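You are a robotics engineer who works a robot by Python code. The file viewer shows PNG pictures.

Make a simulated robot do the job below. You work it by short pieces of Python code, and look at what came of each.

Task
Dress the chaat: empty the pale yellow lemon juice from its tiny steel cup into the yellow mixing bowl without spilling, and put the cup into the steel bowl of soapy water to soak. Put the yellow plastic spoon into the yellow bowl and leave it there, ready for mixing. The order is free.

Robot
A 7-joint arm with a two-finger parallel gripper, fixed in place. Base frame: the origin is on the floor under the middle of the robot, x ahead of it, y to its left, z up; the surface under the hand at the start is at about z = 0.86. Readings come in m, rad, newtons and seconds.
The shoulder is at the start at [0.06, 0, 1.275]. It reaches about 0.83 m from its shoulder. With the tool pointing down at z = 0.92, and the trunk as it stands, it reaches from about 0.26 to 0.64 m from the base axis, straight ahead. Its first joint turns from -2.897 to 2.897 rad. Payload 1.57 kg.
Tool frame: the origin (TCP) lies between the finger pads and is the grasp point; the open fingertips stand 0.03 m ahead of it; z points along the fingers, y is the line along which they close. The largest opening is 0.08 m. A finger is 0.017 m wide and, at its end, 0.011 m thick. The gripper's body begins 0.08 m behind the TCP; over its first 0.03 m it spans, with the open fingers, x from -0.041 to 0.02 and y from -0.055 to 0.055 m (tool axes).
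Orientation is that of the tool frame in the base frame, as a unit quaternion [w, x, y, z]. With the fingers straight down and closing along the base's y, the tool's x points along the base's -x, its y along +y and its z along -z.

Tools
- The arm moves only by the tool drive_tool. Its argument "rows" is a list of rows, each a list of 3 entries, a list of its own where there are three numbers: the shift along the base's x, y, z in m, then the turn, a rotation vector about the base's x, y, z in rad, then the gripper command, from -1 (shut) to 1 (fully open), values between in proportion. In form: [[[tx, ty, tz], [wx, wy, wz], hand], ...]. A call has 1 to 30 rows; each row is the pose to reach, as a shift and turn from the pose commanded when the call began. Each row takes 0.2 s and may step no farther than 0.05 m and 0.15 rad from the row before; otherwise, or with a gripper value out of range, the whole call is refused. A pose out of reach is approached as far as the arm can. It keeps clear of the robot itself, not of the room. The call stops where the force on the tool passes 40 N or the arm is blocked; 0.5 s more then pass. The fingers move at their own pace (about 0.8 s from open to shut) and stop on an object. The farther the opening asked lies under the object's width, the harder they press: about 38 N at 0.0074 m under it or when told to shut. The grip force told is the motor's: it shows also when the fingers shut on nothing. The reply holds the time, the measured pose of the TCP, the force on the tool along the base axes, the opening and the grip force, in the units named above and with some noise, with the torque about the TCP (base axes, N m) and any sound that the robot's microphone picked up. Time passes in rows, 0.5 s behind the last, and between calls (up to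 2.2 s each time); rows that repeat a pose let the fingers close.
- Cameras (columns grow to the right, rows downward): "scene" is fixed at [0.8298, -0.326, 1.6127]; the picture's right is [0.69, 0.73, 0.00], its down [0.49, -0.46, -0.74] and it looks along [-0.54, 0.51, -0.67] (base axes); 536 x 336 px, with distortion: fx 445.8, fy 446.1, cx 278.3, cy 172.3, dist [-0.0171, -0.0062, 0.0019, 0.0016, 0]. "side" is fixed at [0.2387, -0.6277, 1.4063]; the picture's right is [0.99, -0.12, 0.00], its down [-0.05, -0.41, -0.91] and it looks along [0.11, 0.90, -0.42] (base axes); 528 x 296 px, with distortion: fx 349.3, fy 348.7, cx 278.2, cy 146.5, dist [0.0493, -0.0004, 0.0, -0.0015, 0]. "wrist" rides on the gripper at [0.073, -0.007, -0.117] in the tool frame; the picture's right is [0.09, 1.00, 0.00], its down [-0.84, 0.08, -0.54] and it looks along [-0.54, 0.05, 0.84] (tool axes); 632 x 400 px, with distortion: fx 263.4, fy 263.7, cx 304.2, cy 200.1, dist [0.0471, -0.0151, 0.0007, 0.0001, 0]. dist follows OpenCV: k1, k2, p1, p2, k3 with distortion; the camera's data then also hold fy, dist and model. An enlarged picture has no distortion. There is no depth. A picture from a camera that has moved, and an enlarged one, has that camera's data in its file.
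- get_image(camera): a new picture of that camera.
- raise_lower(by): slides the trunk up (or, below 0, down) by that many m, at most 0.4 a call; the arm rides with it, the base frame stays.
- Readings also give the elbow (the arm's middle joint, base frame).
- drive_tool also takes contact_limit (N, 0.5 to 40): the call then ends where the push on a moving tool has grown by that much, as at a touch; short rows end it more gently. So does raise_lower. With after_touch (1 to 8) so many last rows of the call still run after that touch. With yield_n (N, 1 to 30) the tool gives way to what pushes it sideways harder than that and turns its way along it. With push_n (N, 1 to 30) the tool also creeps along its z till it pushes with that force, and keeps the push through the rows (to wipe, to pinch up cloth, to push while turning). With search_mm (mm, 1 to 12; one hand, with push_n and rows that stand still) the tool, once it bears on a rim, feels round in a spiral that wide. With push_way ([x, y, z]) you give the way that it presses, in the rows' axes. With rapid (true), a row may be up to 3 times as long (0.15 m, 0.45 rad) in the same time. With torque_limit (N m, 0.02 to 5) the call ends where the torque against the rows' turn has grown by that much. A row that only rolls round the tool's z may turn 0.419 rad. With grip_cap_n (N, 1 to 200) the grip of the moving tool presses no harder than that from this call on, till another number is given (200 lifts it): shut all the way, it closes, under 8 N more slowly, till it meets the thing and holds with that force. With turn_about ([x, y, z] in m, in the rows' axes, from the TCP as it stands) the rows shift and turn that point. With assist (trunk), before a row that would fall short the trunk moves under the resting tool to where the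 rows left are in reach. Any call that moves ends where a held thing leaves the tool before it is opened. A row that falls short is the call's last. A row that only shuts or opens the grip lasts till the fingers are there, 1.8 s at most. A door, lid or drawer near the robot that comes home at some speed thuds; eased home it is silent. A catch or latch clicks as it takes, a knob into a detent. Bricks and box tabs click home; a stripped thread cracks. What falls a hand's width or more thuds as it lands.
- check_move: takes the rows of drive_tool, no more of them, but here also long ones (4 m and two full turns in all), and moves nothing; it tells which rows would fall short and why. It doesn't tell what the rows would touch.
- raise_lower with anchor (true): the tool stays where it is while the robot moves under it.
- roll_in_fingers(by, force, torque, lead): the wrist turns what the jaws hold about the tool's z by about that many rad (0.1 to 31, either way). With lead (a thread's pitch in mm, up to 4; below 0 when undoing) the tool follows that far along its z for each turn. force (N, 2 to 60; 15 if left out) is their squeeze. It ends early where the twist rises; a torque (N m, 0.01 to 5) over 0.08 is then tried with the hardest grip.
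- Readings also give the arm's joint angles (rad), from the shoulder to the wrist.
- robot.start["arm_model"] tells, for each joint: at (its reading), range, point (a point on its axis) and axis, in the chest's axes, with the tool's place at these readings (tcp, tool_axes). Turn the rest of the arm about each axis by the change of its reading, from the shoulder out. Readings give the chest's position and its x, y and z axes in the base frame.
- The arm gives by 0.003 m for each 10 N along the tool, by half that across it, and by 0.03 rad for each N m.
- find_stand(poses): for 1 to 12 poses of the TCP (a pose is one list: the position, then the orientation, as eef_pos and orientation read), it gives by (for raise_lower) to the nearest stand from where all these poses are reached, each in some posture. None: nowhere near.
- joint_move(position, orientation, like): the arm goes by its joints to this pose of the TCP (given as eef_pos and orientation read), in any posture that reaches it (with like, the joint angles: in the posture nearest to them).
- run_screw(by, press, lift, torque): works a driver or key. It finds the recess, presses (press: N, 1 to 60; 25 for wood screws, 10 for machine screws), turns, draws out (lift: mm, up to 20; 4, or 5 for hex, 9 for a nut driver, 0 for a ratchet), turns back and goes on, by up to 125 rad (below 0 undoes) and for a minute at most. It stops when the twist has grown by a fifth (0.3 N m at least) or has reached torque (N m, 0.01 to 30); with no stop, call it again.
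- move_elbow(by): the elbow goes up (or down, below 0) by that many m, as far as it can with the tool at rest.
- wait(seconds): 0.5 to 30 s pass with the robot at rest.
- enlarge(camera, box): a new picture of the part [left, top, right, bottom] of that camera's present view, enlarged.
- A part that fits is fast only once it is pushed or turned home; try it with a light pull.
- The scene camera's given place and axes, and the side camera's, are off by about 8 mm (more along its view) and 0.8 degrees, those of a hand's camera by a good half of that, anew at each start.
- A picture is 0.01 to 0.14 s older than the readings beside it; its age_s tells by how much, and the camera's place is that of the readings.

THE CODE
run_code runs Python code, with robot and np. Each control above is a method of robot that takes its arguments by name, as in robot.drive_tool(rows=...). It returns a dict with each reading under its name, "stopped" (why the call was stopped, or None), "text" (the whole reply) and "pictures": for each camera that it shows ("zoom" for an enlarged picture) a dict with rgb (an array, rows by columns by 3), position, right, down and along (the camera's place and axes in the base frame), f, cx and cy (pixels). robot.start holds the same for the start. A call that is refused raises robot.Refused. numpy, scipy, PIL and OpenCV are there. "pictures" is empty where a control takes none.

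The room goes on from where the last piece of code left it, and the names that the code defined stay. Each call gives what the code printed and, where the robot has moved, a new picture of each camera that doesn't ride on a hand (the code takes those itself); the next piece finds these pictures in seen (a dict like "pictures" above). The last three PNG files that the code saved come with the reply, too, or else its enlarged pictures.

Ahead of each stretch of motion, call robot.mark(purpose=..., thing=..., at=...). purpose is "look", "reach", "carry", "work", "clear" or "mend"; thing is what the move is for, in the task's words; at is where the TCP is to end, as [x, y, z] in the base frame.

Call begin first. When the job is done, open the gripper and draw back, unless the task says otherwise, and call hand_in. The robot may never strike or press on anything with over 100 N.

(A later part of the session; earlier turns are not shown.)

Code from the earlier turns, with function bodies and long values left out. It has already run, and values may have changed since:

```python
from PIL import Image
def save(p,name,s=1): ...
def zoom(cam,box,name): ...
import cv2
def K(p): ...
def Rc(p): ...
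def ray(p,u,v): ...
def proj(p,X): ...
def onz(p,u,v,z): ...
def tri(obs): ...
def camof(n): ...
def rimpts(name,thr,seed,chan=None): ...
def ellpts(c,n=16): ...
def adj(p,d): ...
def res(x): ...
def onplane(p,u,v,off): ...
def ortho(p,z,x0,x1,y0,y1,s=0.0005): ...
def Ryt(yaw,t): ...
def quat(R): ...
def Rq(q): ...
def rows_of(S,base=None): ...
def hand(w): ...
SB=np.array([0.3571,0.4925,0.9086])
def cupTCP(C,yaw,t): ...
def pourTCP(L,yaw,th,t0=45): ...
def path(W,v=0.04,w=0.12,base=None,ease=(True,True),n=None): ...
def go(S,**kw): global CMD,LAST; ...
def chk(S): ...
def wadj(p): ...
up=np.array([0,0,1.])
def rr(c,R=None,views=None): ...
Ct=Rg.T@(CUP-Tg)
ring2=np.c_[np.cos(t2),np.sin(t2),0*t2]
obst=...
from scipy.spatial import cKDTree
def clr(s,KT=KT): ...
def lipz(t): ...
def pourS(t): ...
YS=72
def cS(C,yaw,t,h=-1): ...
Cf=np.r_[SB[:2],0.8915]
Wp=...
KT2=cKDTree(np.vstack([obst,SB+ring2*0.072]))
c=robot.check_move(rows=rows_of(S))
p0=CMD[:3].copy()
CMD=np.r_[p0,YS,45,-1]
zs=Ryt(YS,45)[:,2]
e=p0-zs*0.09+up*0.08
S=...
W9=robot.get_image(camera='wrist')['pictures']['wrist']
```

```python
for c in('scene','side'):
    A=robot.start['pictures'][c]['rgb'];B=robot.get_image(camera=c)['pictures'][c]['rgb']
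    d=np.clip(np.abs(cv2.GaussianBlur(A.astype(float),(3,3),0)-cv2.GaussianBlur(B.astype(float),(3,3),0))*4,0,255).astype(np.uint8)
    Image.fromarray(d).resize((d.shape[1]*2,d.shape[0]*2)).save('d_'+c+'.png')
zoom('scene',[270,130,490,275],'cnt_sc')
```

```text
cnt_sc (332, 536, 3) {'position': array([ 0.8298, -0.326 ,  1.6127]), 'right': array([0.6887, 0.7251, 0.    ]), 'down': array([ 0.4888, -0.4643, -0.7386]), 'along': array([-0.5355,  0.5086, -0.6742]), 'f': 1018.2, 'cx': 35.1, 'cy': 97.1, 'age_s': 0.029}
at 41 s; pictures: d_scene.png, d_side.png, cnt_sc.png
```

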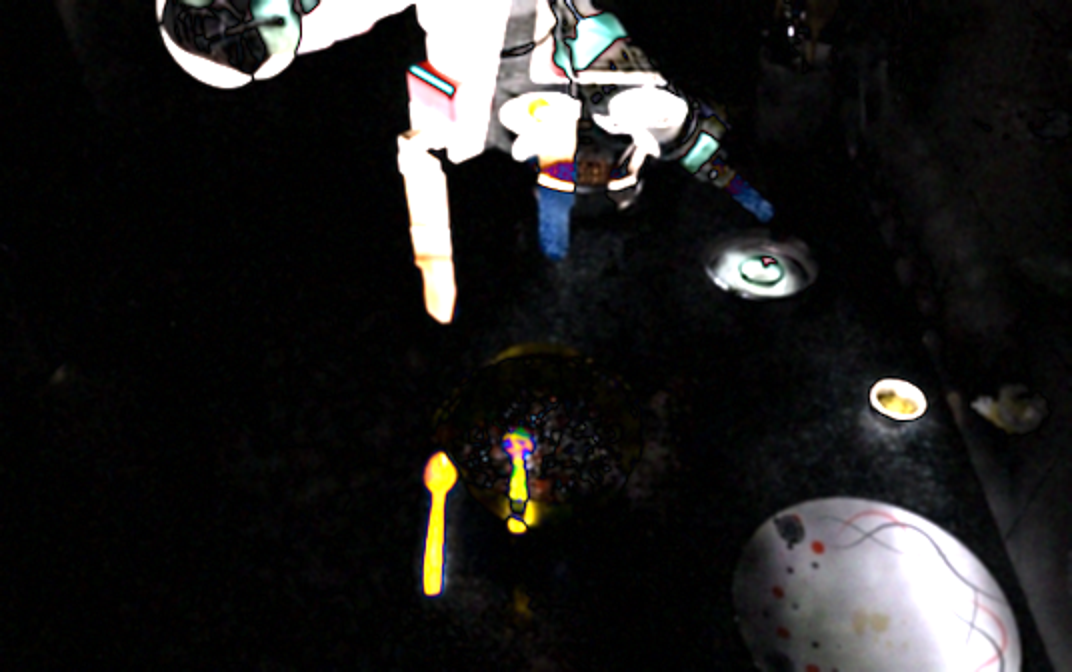

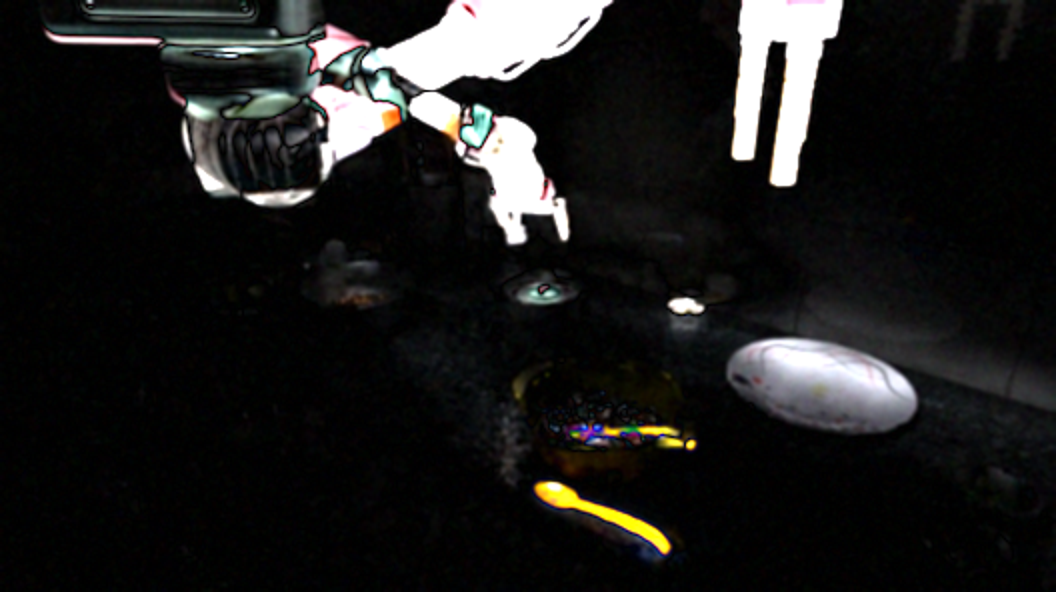

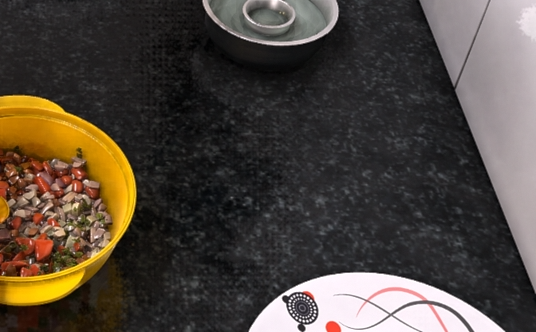

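Request:
hand_in()

```text
Handed in.
```

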